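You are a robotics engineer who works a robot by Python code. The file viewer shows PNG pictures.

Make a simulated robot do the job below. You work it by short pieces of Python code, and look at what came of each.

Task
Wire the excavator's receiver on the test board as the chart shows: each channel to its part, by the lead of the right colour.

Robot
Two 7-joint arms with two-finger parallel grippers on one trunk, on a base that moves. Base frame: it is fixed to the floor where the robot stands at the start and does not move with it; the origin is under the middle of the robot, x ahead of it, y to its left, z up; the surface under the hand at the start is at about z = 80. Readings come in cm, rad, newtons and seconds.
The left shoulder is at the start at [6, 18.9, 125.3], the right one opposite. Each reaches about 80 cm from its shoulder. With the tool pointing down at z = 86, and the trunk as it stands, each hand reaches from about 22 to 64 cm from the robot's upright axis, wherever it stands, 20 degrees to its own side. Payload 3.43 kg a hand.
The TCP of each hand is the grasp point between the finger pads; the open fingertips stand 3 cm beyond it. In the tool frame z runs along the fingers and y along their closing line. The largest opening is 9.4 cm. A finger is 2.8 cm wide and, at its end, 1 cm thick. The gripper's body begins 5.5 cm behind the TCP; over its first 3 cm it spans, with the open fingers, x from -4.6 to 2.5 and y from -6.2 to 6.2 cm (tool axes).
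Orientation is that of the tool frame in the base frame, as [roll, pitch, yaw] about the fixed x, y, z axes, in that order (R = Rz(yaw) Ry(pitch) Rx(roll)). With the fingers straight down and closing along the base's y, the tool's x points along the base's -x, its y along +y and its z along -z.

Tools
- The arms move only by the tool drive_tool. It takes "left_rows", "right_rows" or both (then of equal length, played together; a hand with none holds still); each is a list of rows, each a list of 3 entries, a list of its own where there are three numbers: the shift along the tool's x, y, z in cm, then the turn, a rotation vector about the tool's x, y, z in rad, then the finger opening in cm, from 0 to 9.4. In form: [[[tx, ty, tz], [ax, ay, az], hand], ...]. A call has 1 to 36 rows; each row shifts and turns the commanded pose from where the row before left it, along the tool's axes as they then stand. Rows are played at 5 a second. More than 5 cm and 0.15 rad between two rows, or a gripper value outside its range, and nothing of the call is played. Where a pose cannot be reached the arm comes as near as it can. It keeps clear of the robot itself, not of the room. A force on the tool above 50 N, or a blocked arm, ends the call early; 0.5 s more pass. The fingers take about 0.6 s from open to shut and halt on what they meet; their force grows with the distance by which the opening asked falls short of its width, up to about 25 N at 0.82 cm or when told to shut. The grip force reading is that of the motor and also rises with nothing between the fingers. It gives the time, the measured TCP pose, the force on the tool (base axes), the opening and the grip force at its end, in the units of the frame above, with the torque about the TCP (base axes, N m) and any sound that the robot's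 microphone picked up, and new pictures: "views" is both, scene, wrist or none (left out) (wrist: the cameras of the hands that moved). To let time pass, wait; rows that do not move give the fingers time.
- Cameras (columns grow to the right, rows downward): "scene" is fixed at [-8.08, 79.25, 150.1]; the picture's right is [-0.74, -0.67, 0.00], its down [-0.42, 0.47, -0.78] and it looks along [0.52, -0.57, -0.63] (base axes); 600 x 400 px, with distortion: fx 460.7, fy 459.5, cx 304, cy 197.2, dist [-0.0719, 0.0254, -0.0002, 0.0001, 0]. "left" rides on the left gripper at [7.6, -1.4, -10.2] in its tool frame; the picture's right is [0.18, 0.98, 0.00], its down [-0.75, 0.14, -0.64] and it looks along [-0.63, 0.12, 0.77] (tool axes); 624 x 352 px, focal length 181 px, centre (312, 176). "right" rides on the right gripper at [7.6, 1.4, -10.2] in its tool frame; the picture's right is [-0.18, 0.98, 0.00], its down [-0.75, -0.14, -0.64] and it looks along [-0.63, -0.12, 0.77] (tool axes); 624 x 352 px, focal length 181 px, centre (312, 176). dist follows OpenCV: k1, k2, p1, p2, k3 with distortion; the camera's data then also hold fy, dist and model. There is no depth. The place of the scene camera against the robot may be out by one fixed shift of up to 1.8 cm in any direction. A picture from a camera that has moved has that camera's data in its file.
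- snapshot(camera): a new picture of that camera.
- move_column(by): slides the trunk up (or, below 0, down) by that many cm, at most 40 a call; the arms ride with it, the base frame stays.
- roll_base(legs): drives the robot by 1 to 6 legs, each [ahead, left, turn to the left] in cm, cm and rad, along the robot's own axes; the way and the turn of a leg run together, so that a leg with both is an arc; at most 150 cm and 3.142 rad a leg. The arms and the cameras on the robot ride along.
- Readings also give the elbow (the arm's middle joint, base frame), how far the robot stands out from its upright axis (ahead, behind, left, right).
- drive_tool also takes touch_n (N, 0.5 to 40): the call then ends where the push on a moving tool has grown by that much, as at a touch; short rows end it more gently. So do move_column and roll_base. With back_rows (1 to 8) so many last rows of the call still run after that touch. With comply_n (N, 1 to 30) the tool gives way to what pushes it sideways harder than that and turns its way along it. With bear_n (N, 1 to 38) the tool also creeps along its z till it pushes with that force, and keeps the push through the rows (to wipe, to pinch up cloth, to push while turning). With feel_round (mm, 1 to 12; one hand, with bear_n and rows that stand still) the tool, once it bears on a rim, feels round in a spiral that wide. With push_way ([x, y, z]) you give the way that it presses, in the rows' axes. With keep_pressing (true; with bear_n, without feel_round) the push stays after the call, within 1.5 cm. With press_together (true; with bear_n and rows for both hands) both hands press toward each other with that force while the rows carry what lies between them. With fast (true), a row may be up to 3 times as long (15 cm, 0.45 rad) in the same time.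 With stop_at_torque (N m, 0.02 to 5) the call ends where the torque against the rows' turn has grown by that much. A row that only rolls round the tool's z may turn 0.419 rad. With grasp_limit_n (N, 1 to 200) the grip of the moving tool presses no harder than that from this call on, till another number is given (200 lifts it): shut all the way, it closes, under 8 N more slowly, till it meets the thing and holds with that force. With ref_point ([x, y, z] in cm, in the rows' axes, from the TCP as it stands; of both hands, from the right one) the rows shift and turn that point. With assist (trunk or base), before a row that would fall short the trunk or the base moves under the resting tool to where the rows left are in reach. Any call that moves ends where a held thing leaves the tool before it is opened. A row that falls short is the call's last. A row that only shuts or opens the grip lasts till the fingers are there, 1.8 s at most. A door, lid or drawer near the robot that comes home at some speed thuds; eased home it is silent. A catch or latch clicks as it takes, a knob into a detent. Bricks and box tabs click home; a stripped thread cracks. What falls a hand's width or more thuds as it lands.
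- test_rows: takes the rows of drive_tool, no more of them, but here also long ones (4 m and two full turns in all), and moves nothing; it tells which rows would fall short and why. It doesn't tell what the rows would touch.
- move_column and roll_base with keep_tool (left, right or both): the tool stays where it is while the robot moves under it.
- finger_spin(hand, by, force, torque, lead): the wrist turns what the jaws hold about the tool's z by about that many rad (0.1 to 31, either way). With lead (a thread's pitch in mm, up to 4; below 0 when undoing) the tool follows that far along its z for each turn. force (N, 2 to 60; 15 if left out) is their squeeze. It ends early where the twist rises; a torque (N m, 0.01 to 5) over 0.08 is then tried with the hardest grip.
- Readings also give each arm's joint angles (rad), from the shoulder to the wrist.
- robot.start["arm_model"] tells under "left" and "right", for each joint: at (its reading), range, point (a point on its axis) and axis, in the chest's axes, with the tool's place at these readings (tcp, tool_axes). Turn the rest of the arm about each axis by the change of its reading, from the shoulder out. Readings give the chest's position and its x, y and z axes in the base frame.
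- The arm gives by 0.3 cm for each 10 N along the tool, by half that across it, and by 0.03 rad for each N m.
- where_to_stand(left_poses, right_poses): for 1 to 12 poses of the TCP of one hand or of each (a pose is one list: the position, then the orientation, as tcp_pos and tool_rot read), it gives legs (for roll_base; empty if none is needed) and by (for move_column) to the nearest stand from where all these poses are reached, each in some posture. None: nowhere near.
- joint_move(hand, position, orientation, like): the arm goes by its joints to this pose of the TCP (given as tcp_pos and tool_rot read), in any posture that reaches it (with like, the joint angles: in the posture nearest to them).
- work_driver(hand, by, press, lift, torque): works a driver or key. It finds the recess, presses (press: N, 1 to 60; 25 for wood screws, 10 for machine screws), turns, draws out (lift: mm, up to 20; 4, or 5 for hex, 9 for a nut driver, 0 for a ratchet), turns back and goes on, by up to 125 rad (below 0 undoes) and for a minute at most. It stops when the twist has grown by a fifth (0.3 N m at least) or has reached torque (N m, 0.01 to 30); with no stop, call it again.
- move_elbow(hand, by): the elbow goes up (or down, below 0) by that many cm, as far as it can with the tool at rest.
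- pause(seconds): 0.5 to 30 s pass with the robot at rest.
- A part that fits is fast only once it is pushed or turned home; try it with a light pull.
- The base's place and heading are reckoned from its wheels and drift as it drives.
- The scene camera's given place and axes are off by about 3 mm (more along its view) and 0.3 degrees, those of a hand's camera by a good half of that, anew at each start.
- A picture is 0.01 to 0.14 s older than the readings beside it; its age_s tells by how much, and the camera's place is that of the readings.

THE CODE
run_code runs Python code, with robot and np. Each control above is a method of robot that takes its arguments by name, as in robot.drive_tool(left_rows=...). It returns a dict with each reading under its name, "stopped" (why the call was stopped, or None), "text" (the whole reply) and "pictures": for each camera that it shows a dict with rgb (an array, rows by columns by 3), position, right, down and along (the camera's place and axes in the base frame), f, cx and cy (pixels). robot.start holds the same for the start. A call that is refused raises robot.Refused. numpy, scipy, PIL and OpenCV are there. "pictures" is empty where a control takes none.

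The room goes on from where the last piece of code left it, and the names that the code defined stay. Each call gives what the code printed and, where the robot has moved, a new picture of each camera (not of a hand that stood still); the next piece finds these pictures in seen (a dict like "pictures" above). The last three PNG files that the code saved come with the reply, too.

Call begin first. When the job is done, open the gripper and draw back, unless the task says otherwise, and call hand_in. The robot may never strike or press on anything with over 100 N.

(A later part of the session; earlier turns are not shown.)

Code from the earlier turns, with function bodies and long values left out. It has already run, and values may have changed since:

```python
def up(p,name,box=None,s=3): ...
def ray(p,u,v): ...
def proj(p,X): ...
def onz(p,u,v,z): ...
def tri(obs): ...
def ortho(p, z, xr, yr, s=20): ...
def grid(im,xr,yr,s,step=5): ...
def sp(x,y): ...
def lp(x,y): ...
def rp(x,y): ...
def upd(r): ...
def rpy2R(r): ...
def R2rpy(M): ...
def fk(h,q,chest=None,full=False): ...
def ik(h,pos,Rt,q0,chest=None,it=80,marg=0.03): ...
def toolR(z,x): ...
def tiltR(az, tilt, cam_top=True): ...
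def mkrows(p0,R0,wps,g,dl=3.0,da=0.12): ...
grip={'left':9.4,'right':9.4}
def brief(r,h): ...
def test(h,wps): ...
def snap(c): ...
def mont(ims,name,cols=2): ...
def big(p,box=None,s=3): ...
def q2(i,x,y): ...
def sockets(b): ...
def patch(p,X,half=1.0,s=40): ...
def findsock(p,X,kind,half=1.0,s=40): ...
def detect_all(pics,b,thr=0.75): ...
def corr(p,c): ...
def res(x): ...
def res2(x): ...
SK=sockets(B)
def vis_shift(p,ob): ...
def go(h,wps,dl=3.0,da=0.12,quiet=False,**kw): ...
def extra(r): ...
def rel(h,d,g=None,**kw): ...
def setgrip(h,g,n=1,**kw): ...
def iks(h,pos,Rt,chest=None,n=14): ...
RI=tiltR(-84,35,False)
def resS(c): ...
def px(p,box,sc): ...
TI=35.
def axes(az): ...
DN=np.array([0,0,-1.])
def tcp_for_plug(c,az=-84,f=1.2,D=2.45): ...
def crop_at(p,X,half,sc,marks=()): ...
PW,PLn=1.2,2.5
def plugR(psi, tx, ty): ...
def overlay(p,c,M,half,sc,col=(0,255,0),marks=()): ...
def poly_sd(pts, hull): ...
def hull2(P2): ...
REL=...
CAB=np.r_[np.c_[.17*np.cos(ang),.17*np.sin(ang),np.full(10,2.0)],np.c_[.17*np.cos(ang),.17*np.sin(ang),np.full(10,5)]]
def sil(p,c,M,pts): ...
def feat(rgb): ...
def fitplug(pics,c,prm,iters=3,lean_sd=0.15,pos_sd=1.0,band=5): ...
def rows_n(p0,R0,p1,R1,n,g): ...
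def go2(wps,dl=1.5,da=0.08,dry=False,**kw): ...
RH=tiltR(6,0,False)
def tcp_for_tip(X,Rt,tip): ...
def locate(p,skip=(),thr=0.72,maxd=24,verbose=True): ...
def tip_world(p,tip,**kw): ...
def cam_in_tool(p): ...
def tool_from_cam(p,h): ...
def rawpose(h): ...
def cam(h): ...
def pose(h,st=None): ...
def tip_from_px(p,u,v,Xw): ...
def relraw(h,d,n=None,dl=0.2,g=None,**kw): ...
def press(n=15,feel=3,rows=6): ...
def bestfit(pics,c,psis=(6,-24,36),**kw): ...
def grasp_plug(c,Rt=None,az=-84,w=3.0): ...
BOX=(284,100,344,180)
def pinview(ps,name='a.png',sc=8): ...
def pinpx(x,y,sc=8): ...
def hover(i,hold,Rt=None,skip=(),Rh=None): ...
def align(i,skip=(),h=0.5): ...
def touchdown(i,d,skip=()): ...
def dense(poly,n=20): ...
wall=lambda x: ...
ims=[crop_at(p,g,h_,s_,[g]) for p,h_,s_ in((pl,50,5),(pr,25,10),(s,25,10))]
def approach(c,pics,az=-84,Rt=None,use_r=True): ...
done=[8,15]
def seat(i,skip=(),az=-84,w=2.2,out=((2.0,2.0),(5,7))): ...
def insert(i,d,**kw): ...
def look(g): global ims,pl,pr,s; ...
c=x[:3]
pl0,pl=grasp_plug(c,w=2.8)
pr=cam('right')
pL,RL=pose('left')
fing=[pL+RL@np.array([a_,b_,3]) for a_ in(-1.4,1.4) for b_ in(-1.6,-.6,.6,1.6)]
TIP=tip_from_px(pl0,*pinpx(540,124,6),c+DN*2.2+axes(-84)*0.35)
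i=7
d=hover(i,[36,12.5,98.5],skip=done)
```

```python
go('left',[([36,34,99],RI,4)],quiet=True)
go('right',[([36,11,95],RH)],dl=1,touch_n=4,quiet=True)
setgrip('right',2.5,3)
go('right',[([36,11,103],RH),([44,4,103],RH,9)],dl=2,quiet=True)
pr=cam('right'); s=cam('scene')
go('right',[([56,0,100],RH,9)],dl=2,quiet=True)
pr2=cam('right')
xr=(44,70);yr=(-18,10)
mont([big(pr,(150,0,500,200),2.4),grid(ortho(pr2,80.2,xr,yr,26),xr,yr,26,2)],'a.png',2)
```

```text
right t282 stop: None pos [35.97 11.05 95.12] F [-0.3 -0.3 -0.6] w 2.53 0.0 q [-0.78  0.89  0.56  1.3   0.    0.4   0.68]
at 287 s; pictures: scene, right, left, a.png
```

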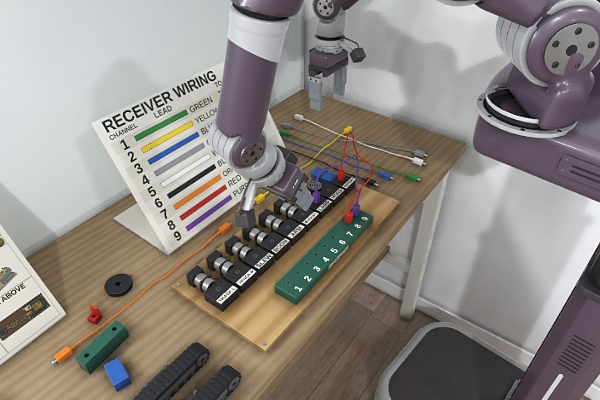

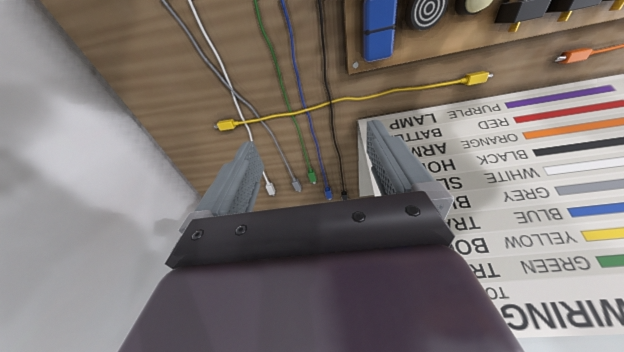

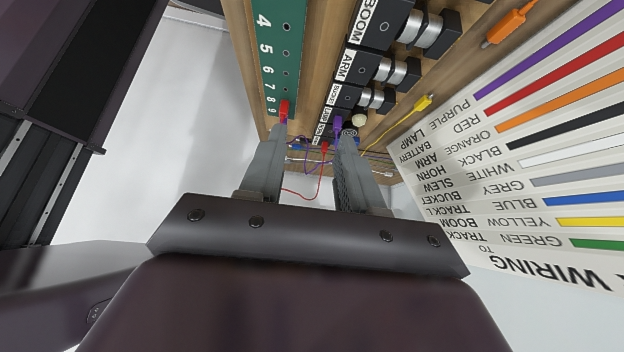

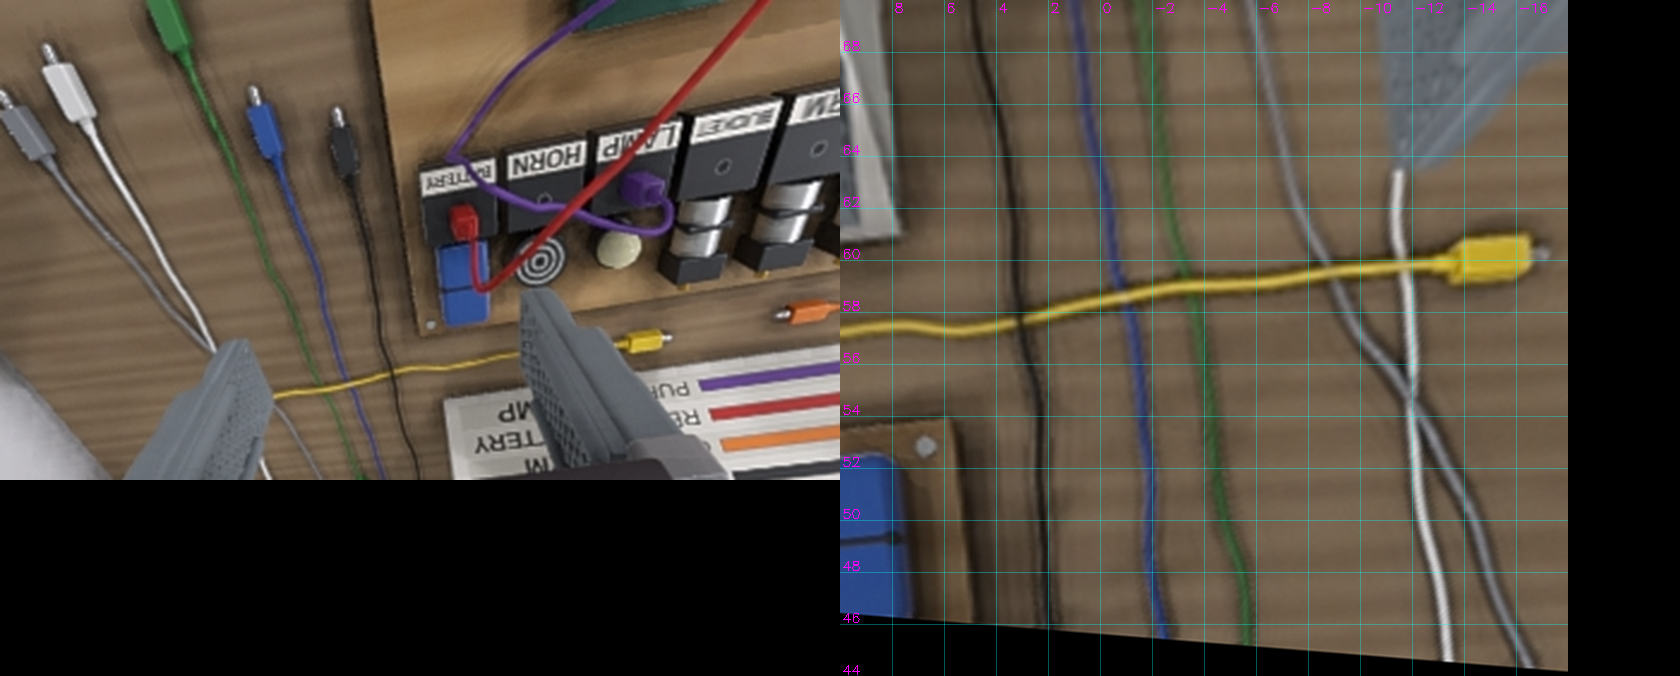

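```python
def pick(x_,y_,az,w=2.0,lift=4):
    Rg=tiltR(az,0,False)
    go('right',[([x_,y_,90],Rg,w)],dl=2,quiet=True)
    go('right',[([x_,y_,84.4],Rg)],dl=1,quiet=True,touch_n=5)
    d=np.array([x_,y_,0])-pose('right')[0]; d[2]=0
    if np.linalg.norm(d)>0.2: relraw('right',d,n=1)
    p0=cam('right')
    relraw('right',[0,0,-2],dl=0.2,touch_n=3)
    if pose('right')[0][2]>83.25: print('touched high'); mont([big(p0,(220,20,400,170),3)],'a.png',1); return False
    relraw('right',[0,0,0.06])
    setgrip('right',0,2)
    relraw('right',[0,0,lift],dl=1)
    p1=cam('right')
    mont([big(p0,(220,20,400,170),3),big(p1,(220,20,400,170),3)],'a.png',2)
    return True
pick(54.3,2.3,5)
```

```text
right t292 stop: None pos [54.25  2.3  84.4 ] F [-0.1  0.3  0.2] w 2.0
right t295 stop: stopped in row 9 (right hand): the force on the tool changed by as muc pos [54.05  2.17 83.02] F [-1.2  0.   1.7] w 2.0
right t296 stop: None pos [54.12  2.34 83.12] F [-0.3  0.  -0.7] w 2.0
right t296 stop: None pos [54.02  2.36 83.07] F [0.5 0.1 0.1] w 0.21 24.7 q [-0.41  1.8   0.05  0.45  0.    0.84  0.33]
right t298 stop: None pos [54.23  2.43 87.2 ] F [-0.3  0.2  0. ] w 0.21
at 298 s; pictures: scene, right, a.png
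```

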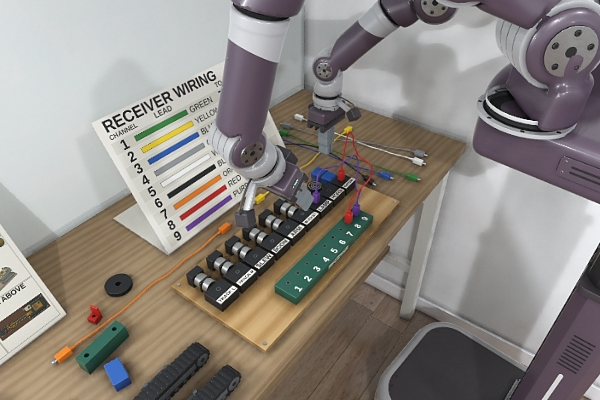

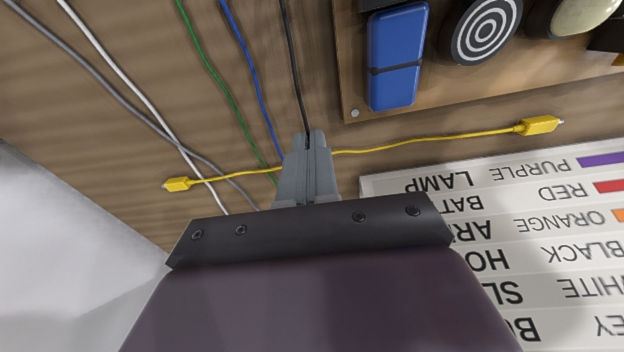

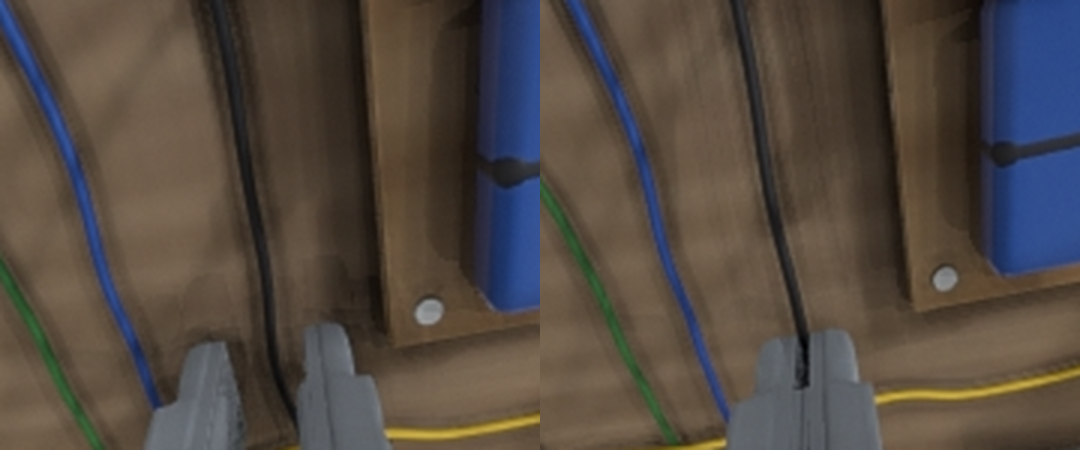

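```python
go('right',[([55,0,102],RH),([54,-1,114],RH),([47,-4,118],RH)],dl=1.3,touch_n=5,quiet=True)
g=pose('right')[0]+[3.3,0.3,-25.7]
go('left',[([48,30,101],RI),(tcp_for_plug(g)-axes(-84)*10+[0,0,3],RI)],dl=2.5,quiet=True)
upd(robot.pause(seconds=3))
look(g)
```

```text
at 321 s; pictures: scene, right, left, a.png
```

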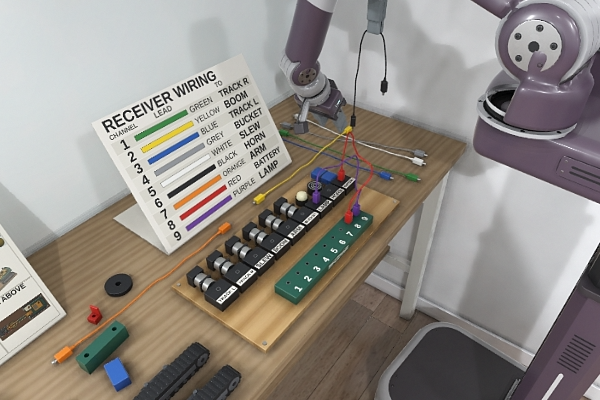

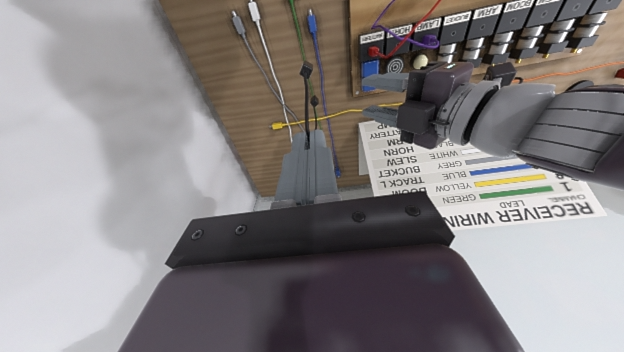

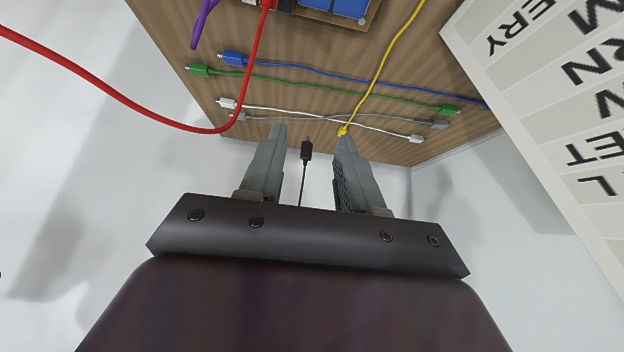

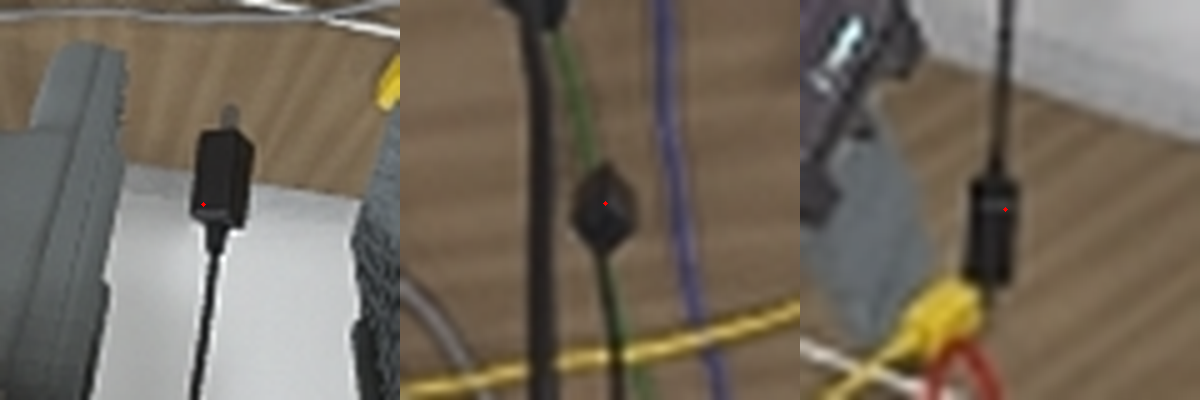

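```python
c,e=tri([ims[0][1](223,178),ims[1][1](204,212),ims[2][1](193,230)]); print(c,e)
x=bestfit([pl,pr,s],c,psis=(-20,-35,40,55))
def showfit(x,pics):
    ov=[]
    for p in pics:
        n_=int(round(2.6*p['f']/np.linalg.norm(x[:3]-p['position']))); n_=max(n_,10); sc=360/(2*n_)
        ov.append(overlay(p,x[:3],plugR(*x[3:]),n_,sc)[0])
    mont(ov,'a.png',4)
showfit(x,[pl,pr,s])
```

```text
[50.67 -4.   91.47] [array([-0.2,  0.3]), array([-0.1, -0.1]), array([-0.2,  0.1])]
  fit [50.69 -4.08 91.41 33.26] [-1.94 -0.46] 17.5
  fit [50.69 -4.08 91.41 33.32] [-1.93 -0.45] 17.5
  fit [ 50.69  -4.08  91.41 -56.63] [-1.99 -0.48] 17.5
  fit [50.65 -4.03 91.43 -7.18] [0.58 0.69] 21.6
at 321 s; pictures: a.png
```

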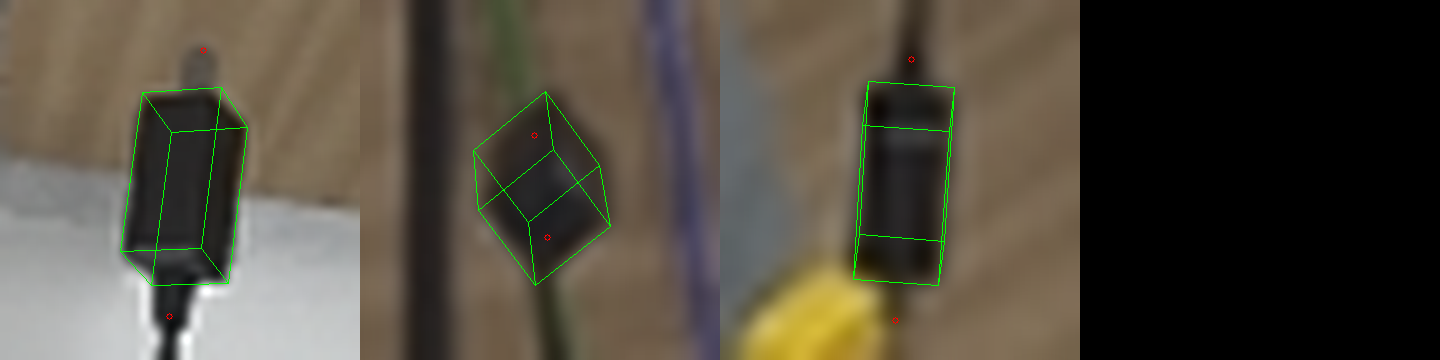

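```python
def yaw_holder(az,c):
    p0,R0=pose('right'); R1=tiltR(az,0,False)
    go('right',[(p0,R1)],da=0.04,quiet=True); upd(robot.pause(seconds=2))
    p1,R1=pose('right'); return p1+R1@R0.T@(c-p0)
c=yaw_holder(-7,x[:3]); look(c)
AZ=-70
x=approach(c,[pl,pr,s],az=AZ,Rt=tiltR(AZ,35,False))
```

```text
fit [50.63 -4.68 91.31 20.67] [ 0.24 -0.41] 15.5
  fit [50.6  -4.67 91.32  1.42] [-0.94  0.12] 17.4
  fit [50.6  -4.67 91.32  1.31] [-0.95  0.12] 17.4
left t326 stop: None pos [48.98 -0.15 93.73] F [ 0.1 -1.  -0.3] w 4.02 0.0 q [-0.2   1.06  0.41  1.44 -1.35 -0.53  0.39]
  fit [50.64 -4.66 91.29 22.07] [-0.33 -0.12] 22.0
  fit [50.64 -4.67 91.29 22.08] [-0.67 -0.27] 22.0
  fit [ 50.64  -4.66  91.29 -67.9 ] [-0.51 -0.17] 22.2
at 326 s; pictures: scene, right, left, a.png
```

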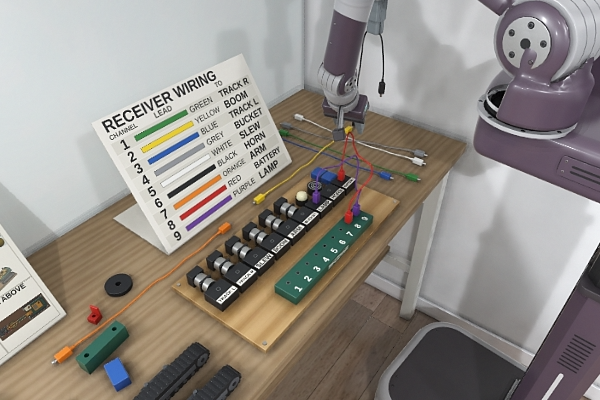

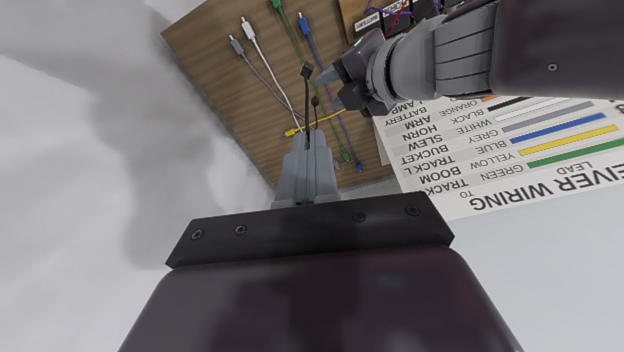

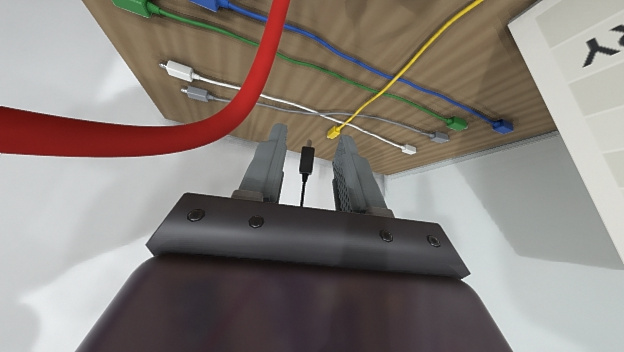

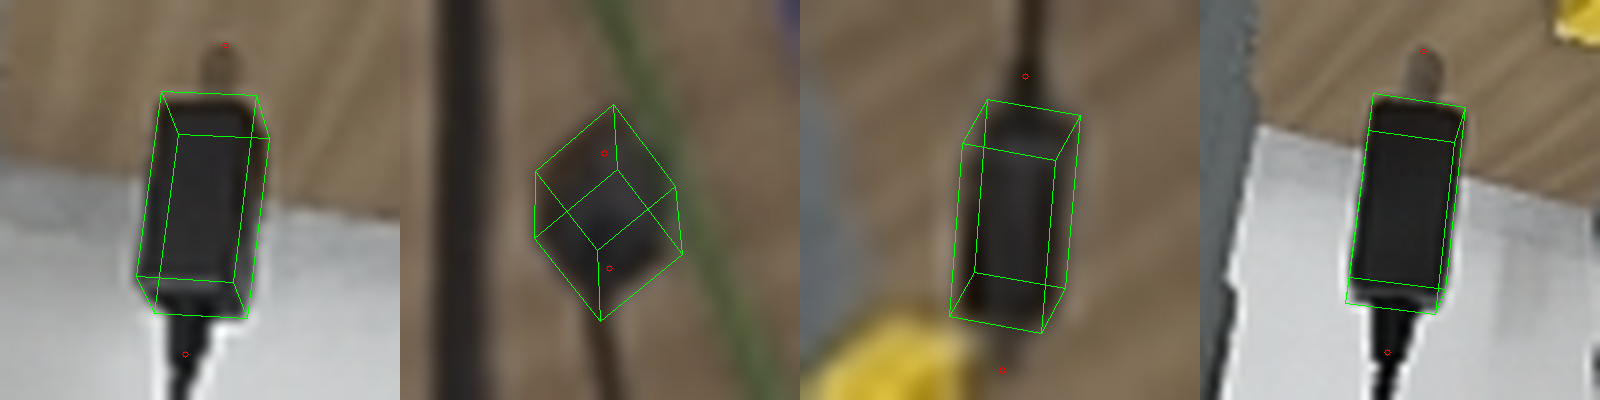

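```python
def grasp_plug(x,az=-84,w=3.0):
    Rt=tiltR(az,TI,False); c=x[:3].copy()
    tgt=tcp_for_plug(c,az)
    go('left',[(tgt,Rt,w)],dl=1,quiet=True)
    for k in range(2):
        p0=cam('left'); pL,RL=p0['tcp']
        x1,cst=fitplug([p0],c,x[3:],iters=2,pos_sd=0.1,band=3)
        o_,d_=ray(p0,*proj(p0,x1[:3])); c1=o_+d_*((c-o_)@d_)
        d=tcp_for_plug(c1,az)-pL; print('offset',d,'lateral',round(float(d@RL[:,1]),2))
        if k==0 and (abs(d@RL[:,1])>0.13 or np.linalg.norm(d)>0.3): relraw('left',d,n=1)
        else: break
    r=upd(robot.drive_tool(left_rows=[[[0,0,0],[0,0,0],g_] for g_ in (2.2,1.8,1.45,1.1,0.7,0.,0.)])); grip['left']=0.; brief(r,'left')
    p1=cam('left'); print('pin expected',(proj(p0,c1+DN*2.25)-BOX[:2]+.5)*6-.5+[360,0])
    pinview([p0,p1],sc=6)
    return p0,p1,c1
pl0,pl,c=grasp_plug(x,az=AZ)
```

```text
offset [-0.17  0.16  0.15] lateral -0.11
left t330 stop: None pos [50.41 -3.71 93.57] F [ 0.7 -0.6  1.1] w 1.21 22.9 q [-0.28  1.13  0.34  1.38 -1.39 -0.48  0.53]
pin expected [537.54 116.58]
at 330 s; pictures: scene, left, a.png
```

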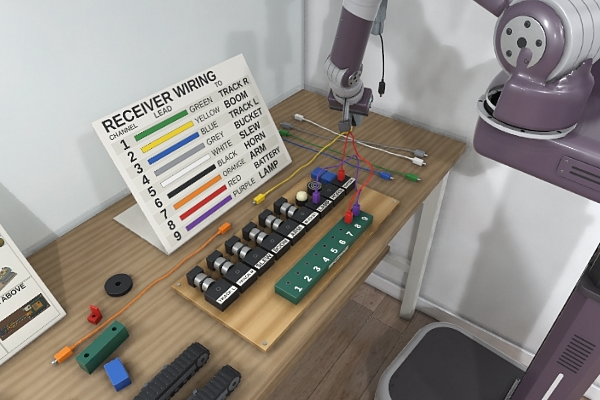

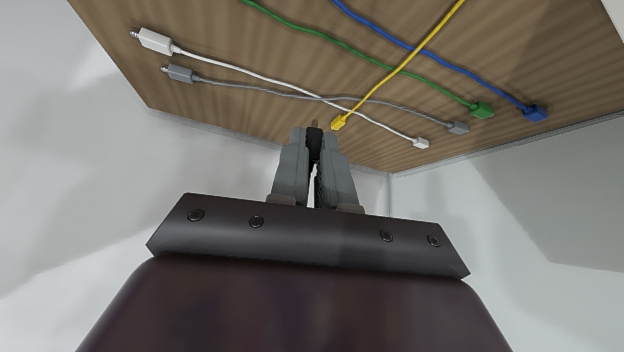

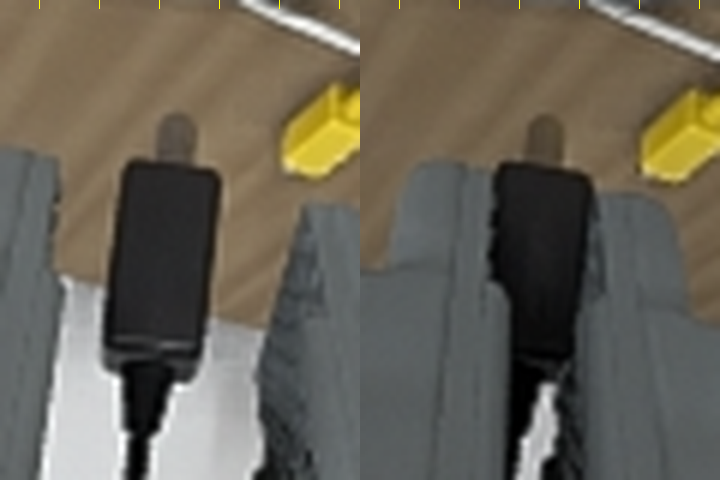

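```python
TIP=tip_from_px(pl0,*pinpx(546,114,6),c+DN*2.25); print(TIP)
i=16; AZ=-98; Rt=tiltR(AZ,35,False)
w=[((tcp_for_tip([51,0,91],Rt,TIP),Rt),([49,-2,116],RH)),((tcp_for_tip(SK[i]+[6,0.4,7],Rt,TIP),Rt),([52,5,111],RH)),((tcp_for_tip(SK[i]+[4,0.3,2.8],Rt,TIP),Rt),([51,6,106.5],RH))]
if go2(w,dry=True):
    go2(w,dl=1,touch_n=5)
    d=hover(i,[50.5,6.5,104.5],Rt=Rt,skip=done)
```

```text
[1.85 0.01 4.3 ]
21 every row is in reach
left t341 stop: None pos [47.77 15.01 90.5 ] F [-0.2 -0.4 -1.5] w 1.21 22.6 q [ 0.17  1.33  0.19  1.28 -2.25 -0.78  0.47]
right t341 stop: None pos [ 51.07   6.34 106.61] F [-0.5  0.4 -0.2] w 0.21 25.1 q [-0.51  0.91  0.3   1.08  0.    0.85  0.41]
3 every row is in reach
left t342 stop: None pos [43.8  14.63 89.39] F [-0.4  0.   0.8] w 1.21 23.0 q [ 0.18  1.26  0.29  1.39 -2.13 -0.7   0.3 ]
right t342 stop: None pos [ 50.55   6.61 104.39] F [-0.9 -0.4  0. ] w 0.21 24.4 q [-0.52  0.94  0.33  1.07  0.    0.8   0.42]
 seen [(16, 0.77)] rms 0.0
 tip by readings [43.63 13.71 84.81] by picture [43.63 13.69 84.83]
left t343 stop: None pos [43.7  14.53 88.65] F [ 1.1 -0.7 -0.3] w 1.21
 seen [(16, 0.83)] rms 0.02
 tip by readings [43.58 13.56 84.07] by picture [43.67 13.65 83.93]
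left to go [-0.1  -0.06 -0.77]
at 343 s; pictures: scene, right, left, a.png
```

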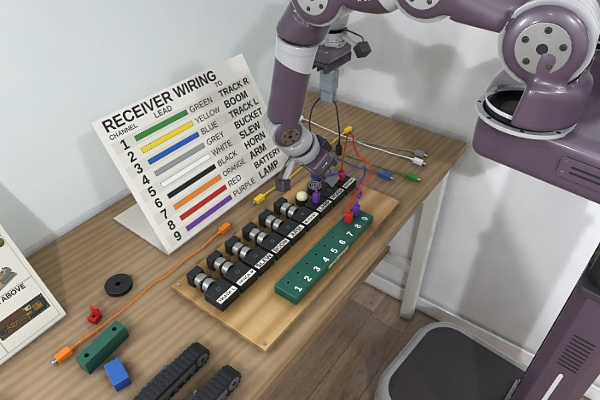

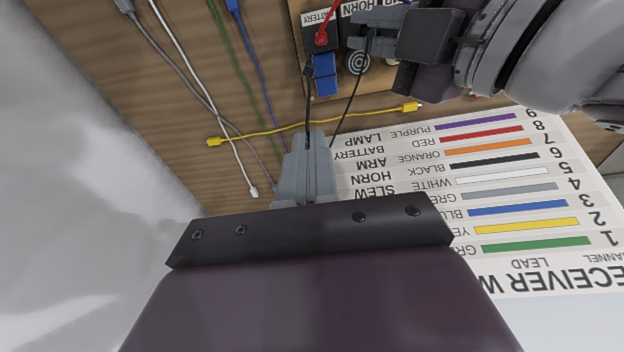

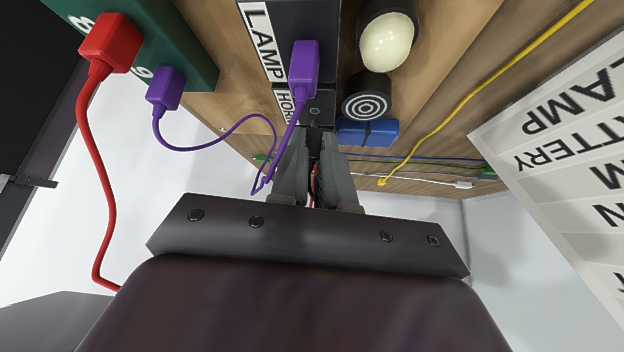

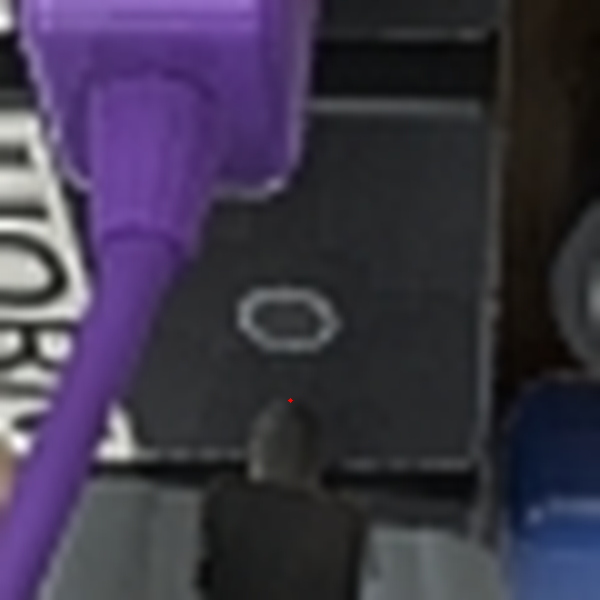

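```python
insert(16,np.array([-0.07,-0.04,-0.8]),az=AZ,w=2.1,out=((1.5,2.5),(3.5,9)))
```

```text
left t344 stop: None pos [43.69 14.46 88.53] F [ 0.4 -0.7  0.7] w 1.21
left t347 stop: stopped in row 10 (left hand): the force on the tool changed by as muc pos [43.61 14.55 87.82] F [ 0.2 -0.5  0. ] w 1.21
no sockets seen
socket - tip [ 0.08 -0.01 -0.07]
t350 stop: stopped in row 6 (left hand): it sank and bears again, or is held from two sides; the commanded pose is now the measured one pos [43.66 14.58 86.89] F [ 0.2 -0.8  1.3] w 1.21
   >> ['the left tool went since the first touch: [0.02, 0.07, -0.63]', 'heard: snap']
no sockets seen
socket - tip [0.06 0.01 0.84]
left t351 stop: stopped in row 3 (left hand): the force on the tool changed by as much pos [43.66 14.58 86.9 ] F [0.9 0.2 1. ] w 1.21
t352 stop: None pos [43.8  14.69 86.92] F [-1.8 -1.3  8. ] w 1.21
left t354 stop: None pos [43.85 14.71 86.83] F [-0.7 -0.4 -1. ] w 2.11 0.1 q [ 0.19  1.36  0.28  1.3  -2.14 -0.72  0.3 ]
at 359 s; pictures: scene, left, a.png
```

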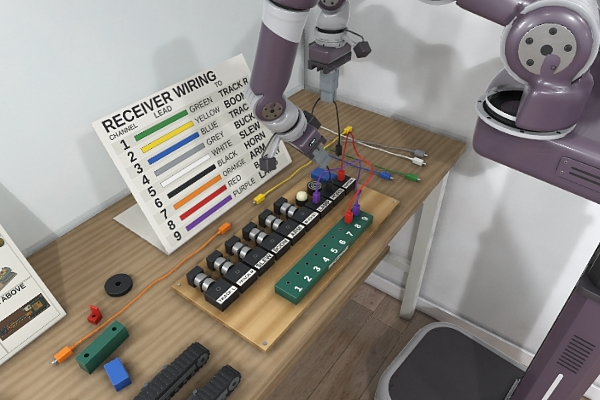

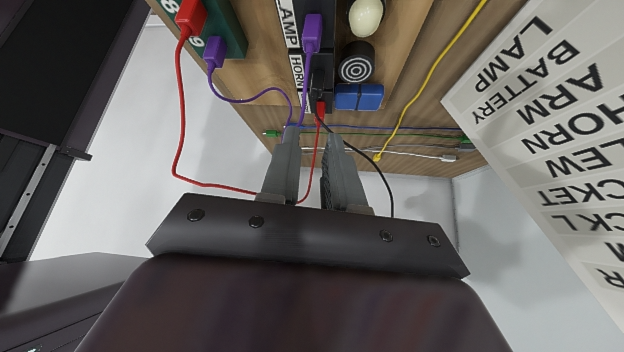

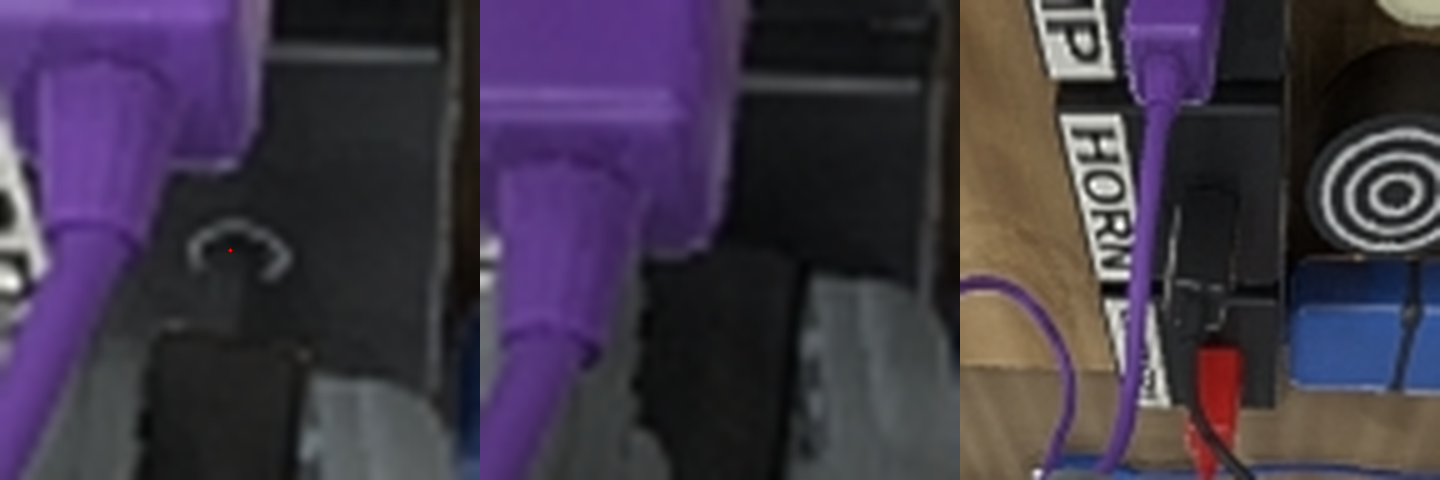

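```python
s=cam('scene'); pr=cam('right')
c,e=tri([(s,338.5,149),(pr,307,70)]); off=c-pose('right')[0]; print(c,e,off)
x=bestfit([pr,s],c,psis=(-20,10,40))
go('left',[([44,26,100],Rt,4),([36,40,98],RI)],dl=2,quiet=True)
w=[([52,14,106],RH),([50,23,105],RH),([43,24,105],RH),([38,24,104.5],RH)]
test('right',w)
```

```text
[46.82  6.41 89.63] [array([-0.2, -0. ]), array([-0.2, -0.4])] [ -3.74  -0.14 -14.81]
  fit [ 46.72   6.7   89.66 -17.76] [ 0.01 -0.21] 15.3
  fit [ 46.73   6.7   89.65 -18.93] [ 0.06 -0.64] 15.5
  fit [46.73  6.71 89.66 70.31] [ 0.14 -0.82] 15.6
right hand would fall short: row 1, 2, 3 (row 1: joint 6 at its end (1 is at the shoulder); short by 1.5 cm and 0.0 rad; another posture of the arm reaches the last pose; with assist the robot looks for a place from which the rows are in reach)
at 362 s; pictures: scene, left
```

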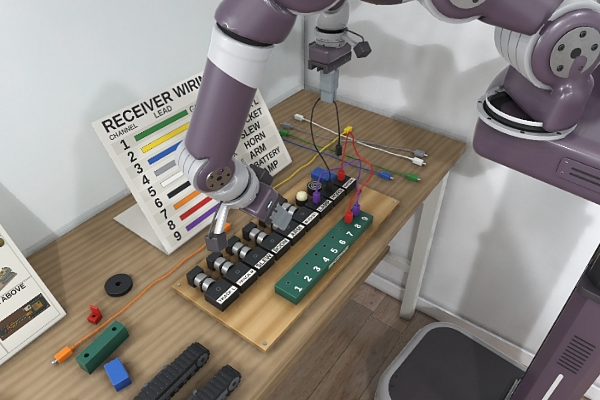

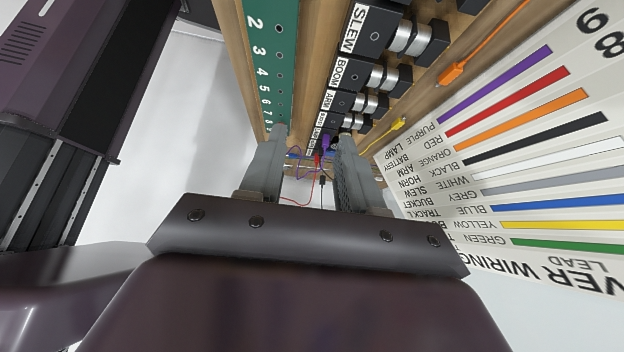

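```python
def holdp(F,az,t):
    Rh=tiltR(az,t,False); return (np.array(F,float)-3*Rh[:,2],Rh)
w=[holdp([51,14,103],20,15),holdp([48.5,23.5,102],30,22),holdp([42,25,101.5],30,20),holdp([37.5,24.5,101],30,15)]
if test('right',w)['text'].startswith('every'):
    go('right',w,dl=0.8,da=0.04,touch_n=4)
    g=np.array([37.5,24.5,101])+[-2.9,-1.7,-12.4]
    go('left',[(tcp_for_plug(g)-axes(-84)*10+[0,0,2],RI)],dl=2,quiet=True)
    upd(robot.pause(seconds=2)); look(g)
```

```text
every row is in reach
right t374 stop: None pos [ 36.7   24.21 103.97] F [ 0.2 -0.1  0.2] w 0.21 25.7 q [-1.    0.82  0.47  1.16 -0.27  0.47  0.71]
at 379 s; pictures: scene, right, left, a.png
```

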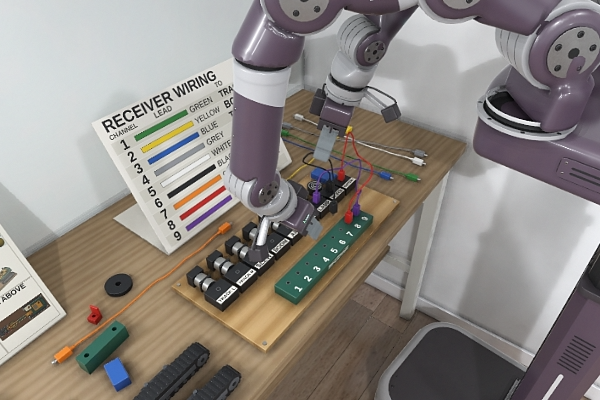

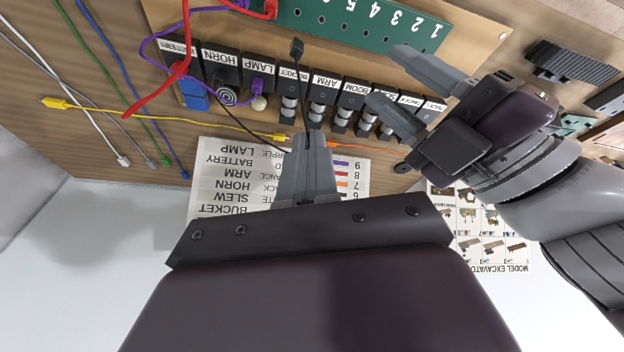

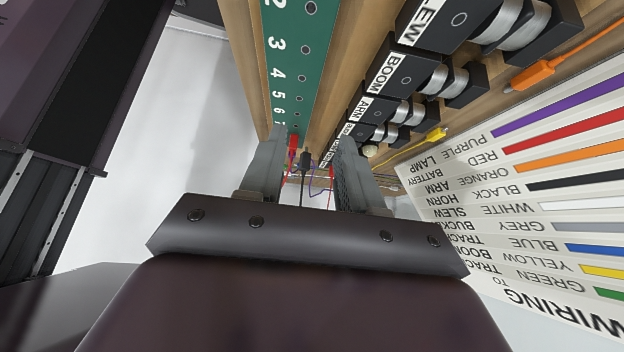

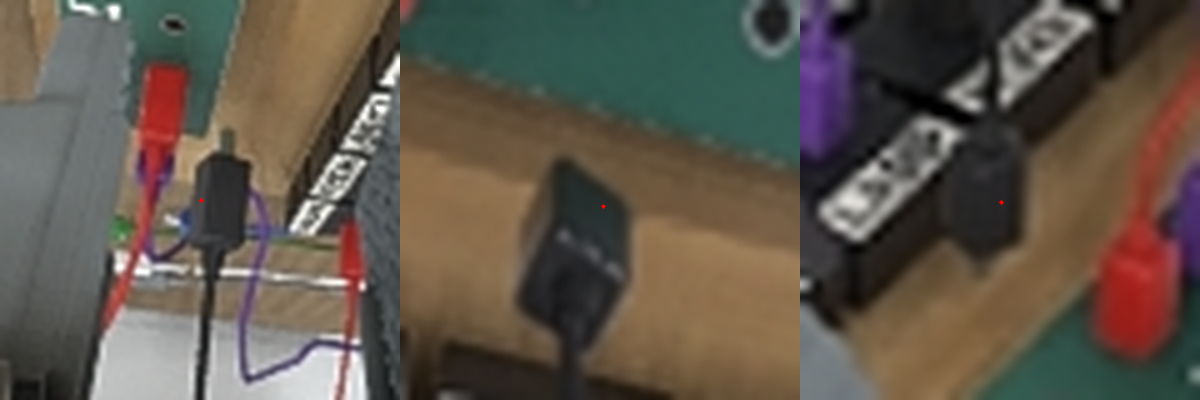

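```python
c,e=tri([ims[0][1](221,200),ims[1][1](174,248),ims[2][1](186,196)]); print(c,e)
x=bestfit([pl,pr],c,psis=(-20,10,40)); showfit(x,[pl,pr,s])
for az in (-84,-70,-55):
    test('left',[(tcp_for_plug(x[:3],az)-axes(az)*3.5,tiltR(az,35,False)),(tcp_for_plug(x[:3],az),tiltR(az,35,False))])
```

```text
[35.19 22.58 88.39] [array([ 0.1, -0.2]), array([ 0.2, -0.8]), array([-0.1, -0.4])]
  fit [35.25 22.63 88.58  3.87] [ 2.23 -3.58] 23.4
  fit [35.26 22.62 88.58 11.26] [ 1.61 -3.74] 23.8
  fit [35.26 22.61 88.57  8.32] [ 1.64 -4.46] 23.9
every row is in reach
every row is in reach
every row is in reach
at 379 s; pictures: scene, a.png
```

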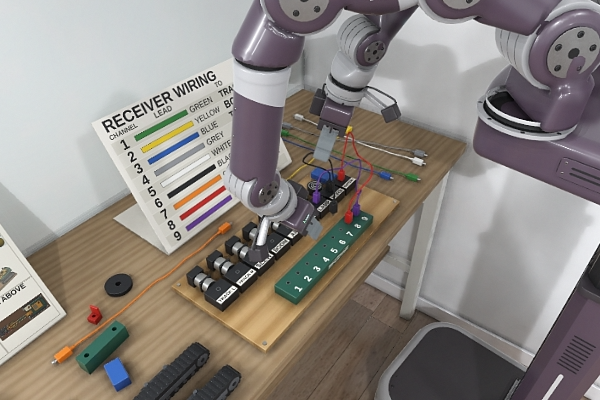

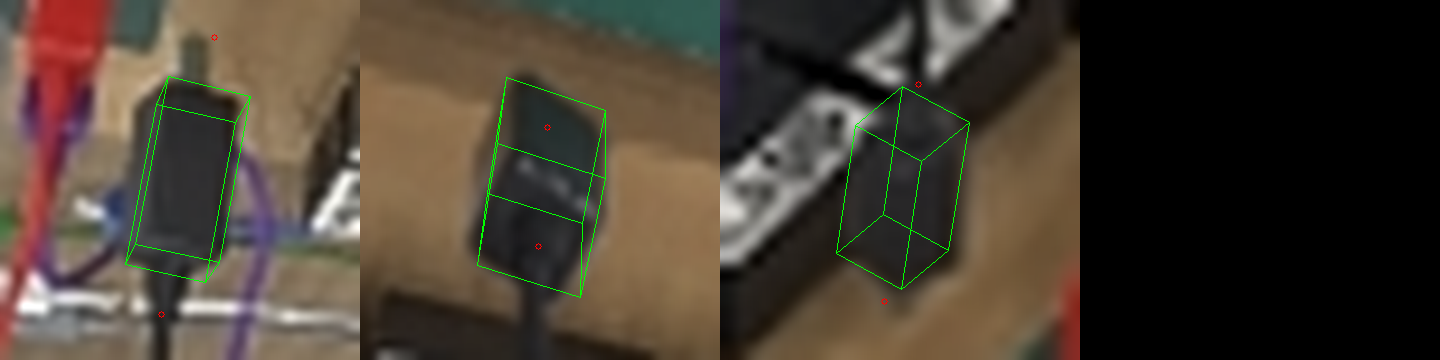

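```python
def psi_from(f,pts,z):
    W=np.array([onz(*f(*q_),z) for q_ in pts]); a_=[np.degrees(np.arctan2(*(W[(k+1)%len(W)]-W[k])[1::-1])) for k in range(len(W) if len(W)==4 else len(W)-1)]
    m=np.degrees(np.angle(np.mean(np.exp(4j*np.radians(a_)))))/4; print(W.mean(0),np.round(a_),m); return m
ps=psi_from(ims[1][1],[(158,230),(226,272),(185,345),(118,305)],89.8)
x,cst=fitplug([pl,pr],c,[ps,0,0]); print(x[:4],np.degrees(x[4:]),cst); showfit(x,[pl,pr,s])
```

```text
[35.25 22.55 89.8 ] [  80.  -15. -100.  165.] -12.488020067756466
[35.25 22.63 88.58  3.88] [ 2.23 -3.57] 23.373032346003832
at 379 s; pictures: a.png
```

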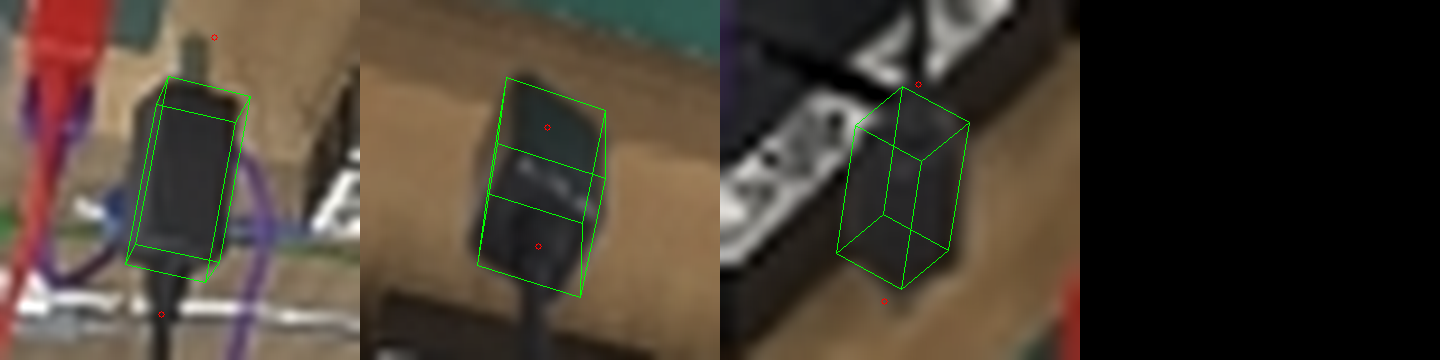

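```python
bv=0.1; SILP=[]
for sx in(-1,1):
    for sy in(-1,1):
        for sz in(-1,1):
            for k in range(3):
                v=np.array([PW/2-bv,PW/2-bv,PLn/2-bv]); v[k]+=bv; SILP.append(v*[sx,sy,sz])
SILP=np.array(SILP)
def sil(p,c,M,pts):
    return np.minimum(np.minimum(poly_sd(pts,hull2(proj(p,c+SILP@M.T))),poly_sd(pts,hull2(proj(p,c+REL@M.T)))),poly_sd(pts,hull2(proj(p,c+CAB@M.T))))
def bestfit(pics,c,psis=(-30,-8,14,36),**kw):
    out=[fitplug(pics,c,[p_,0,0],**kw) for p_ in psis]; out.sort(key=lambda a:a[1])
    print('  fit',out[0][0][:4],np.degrees(out[0][0][4:]),[(round(float(x_[3])),round(float(k),1)) for x_,k in out])
    return out[0][0]
AZ=-94
test('left',[(tcp_for_plug(c,AZ)-axes(AZ)*3.5,tiltR(AZ,35,False)),(tcp_for_plug(c,AZ)+axes(AZ)*0.5,tiltR(AZ,35,False))])
x=approach(c,[pl,pr],az=AZ,Rt=tiltR(AZ,35,False))
```

```text
every row is in reach
  fit [35.25 22.63 88.57  2.84] [ 1.98 -3.29] [(3, 19.8), (8, 20.5), (1, 20.6), (1, 20.7)]
left t381 stop: None pos [36.08 27.24 90.92] F [ 0.5 -1.1 -0.7] w 3.99 0.0 q [ 0.58  1.15  0.38  1.52 -2.33 -0.68  0.14]
  fit [35.23 22.65 88.49 -0.81] [ 2.05 -2.25] [(-1, 32.8), (1, 33.0), (-1, 33.0), (-1, 33.8)]
at 381 s; pictures: scene, left, a.png
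```

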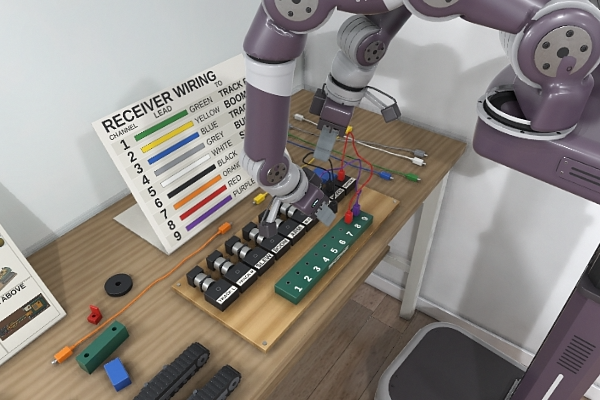

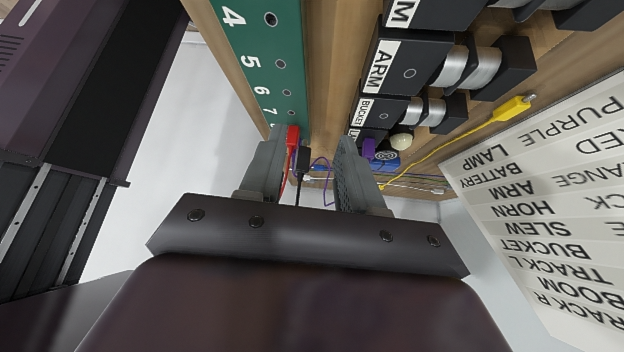

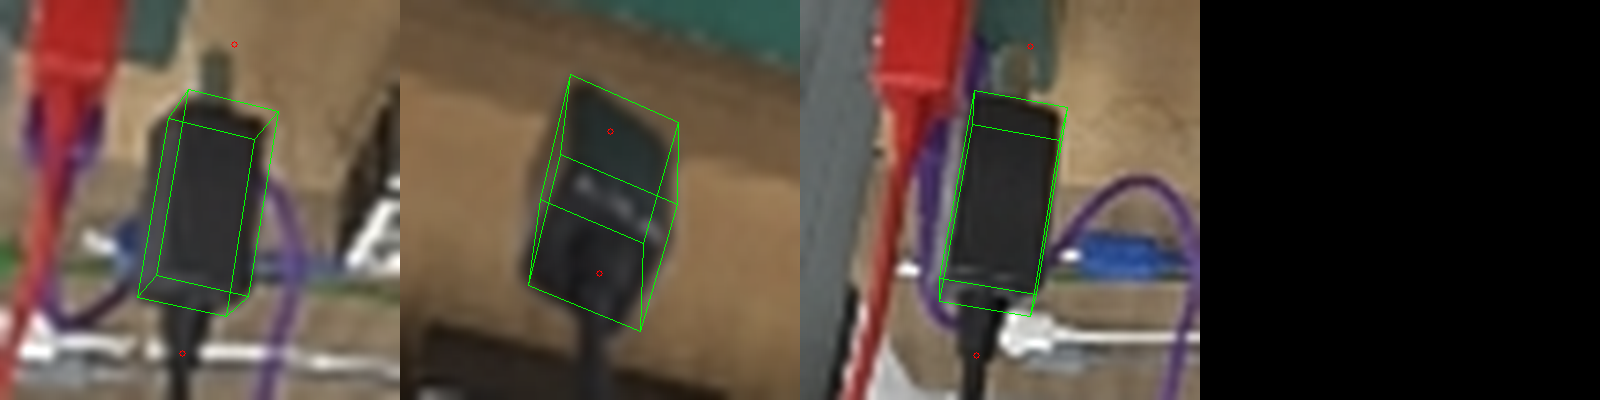

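```python
x[3:]=[-12,0.01,-0.01]
go('left',[(tcp_for_plug(x[:3],AZ),tiltR(AZ,35,False),3.0)],dl=0.5,touch_n=4)
pl0,pl,c=grasp_plug(x,az=AZ)
```

```text
left t383 stop: stopped in row 8 (left hand): the force on the tool changed by as much as was asked (hand on the other arm); the commanded pose now lies on the row's line, as far along as the tool got pos [35.15 24.1  91.01] F [ 0.4  1.3 -1. ] w 2.99 0.0 q [ 0.51  1.09  0.45  1.58 -2.18 -0.62  0.04]
offset [-0.08 -0.05  0.04] lateral -0.07
left t386 stop: None pos [35.44 23.92 91.01] F [-1.4  4.  -0.3] w 1.21 16.5 q [ 0.51  1.09  0.45  1.57 -2.15 -0.62  0.01]
pin expected [534.39 118.22]
at 386 s; pictures: scene, left, a.png
```

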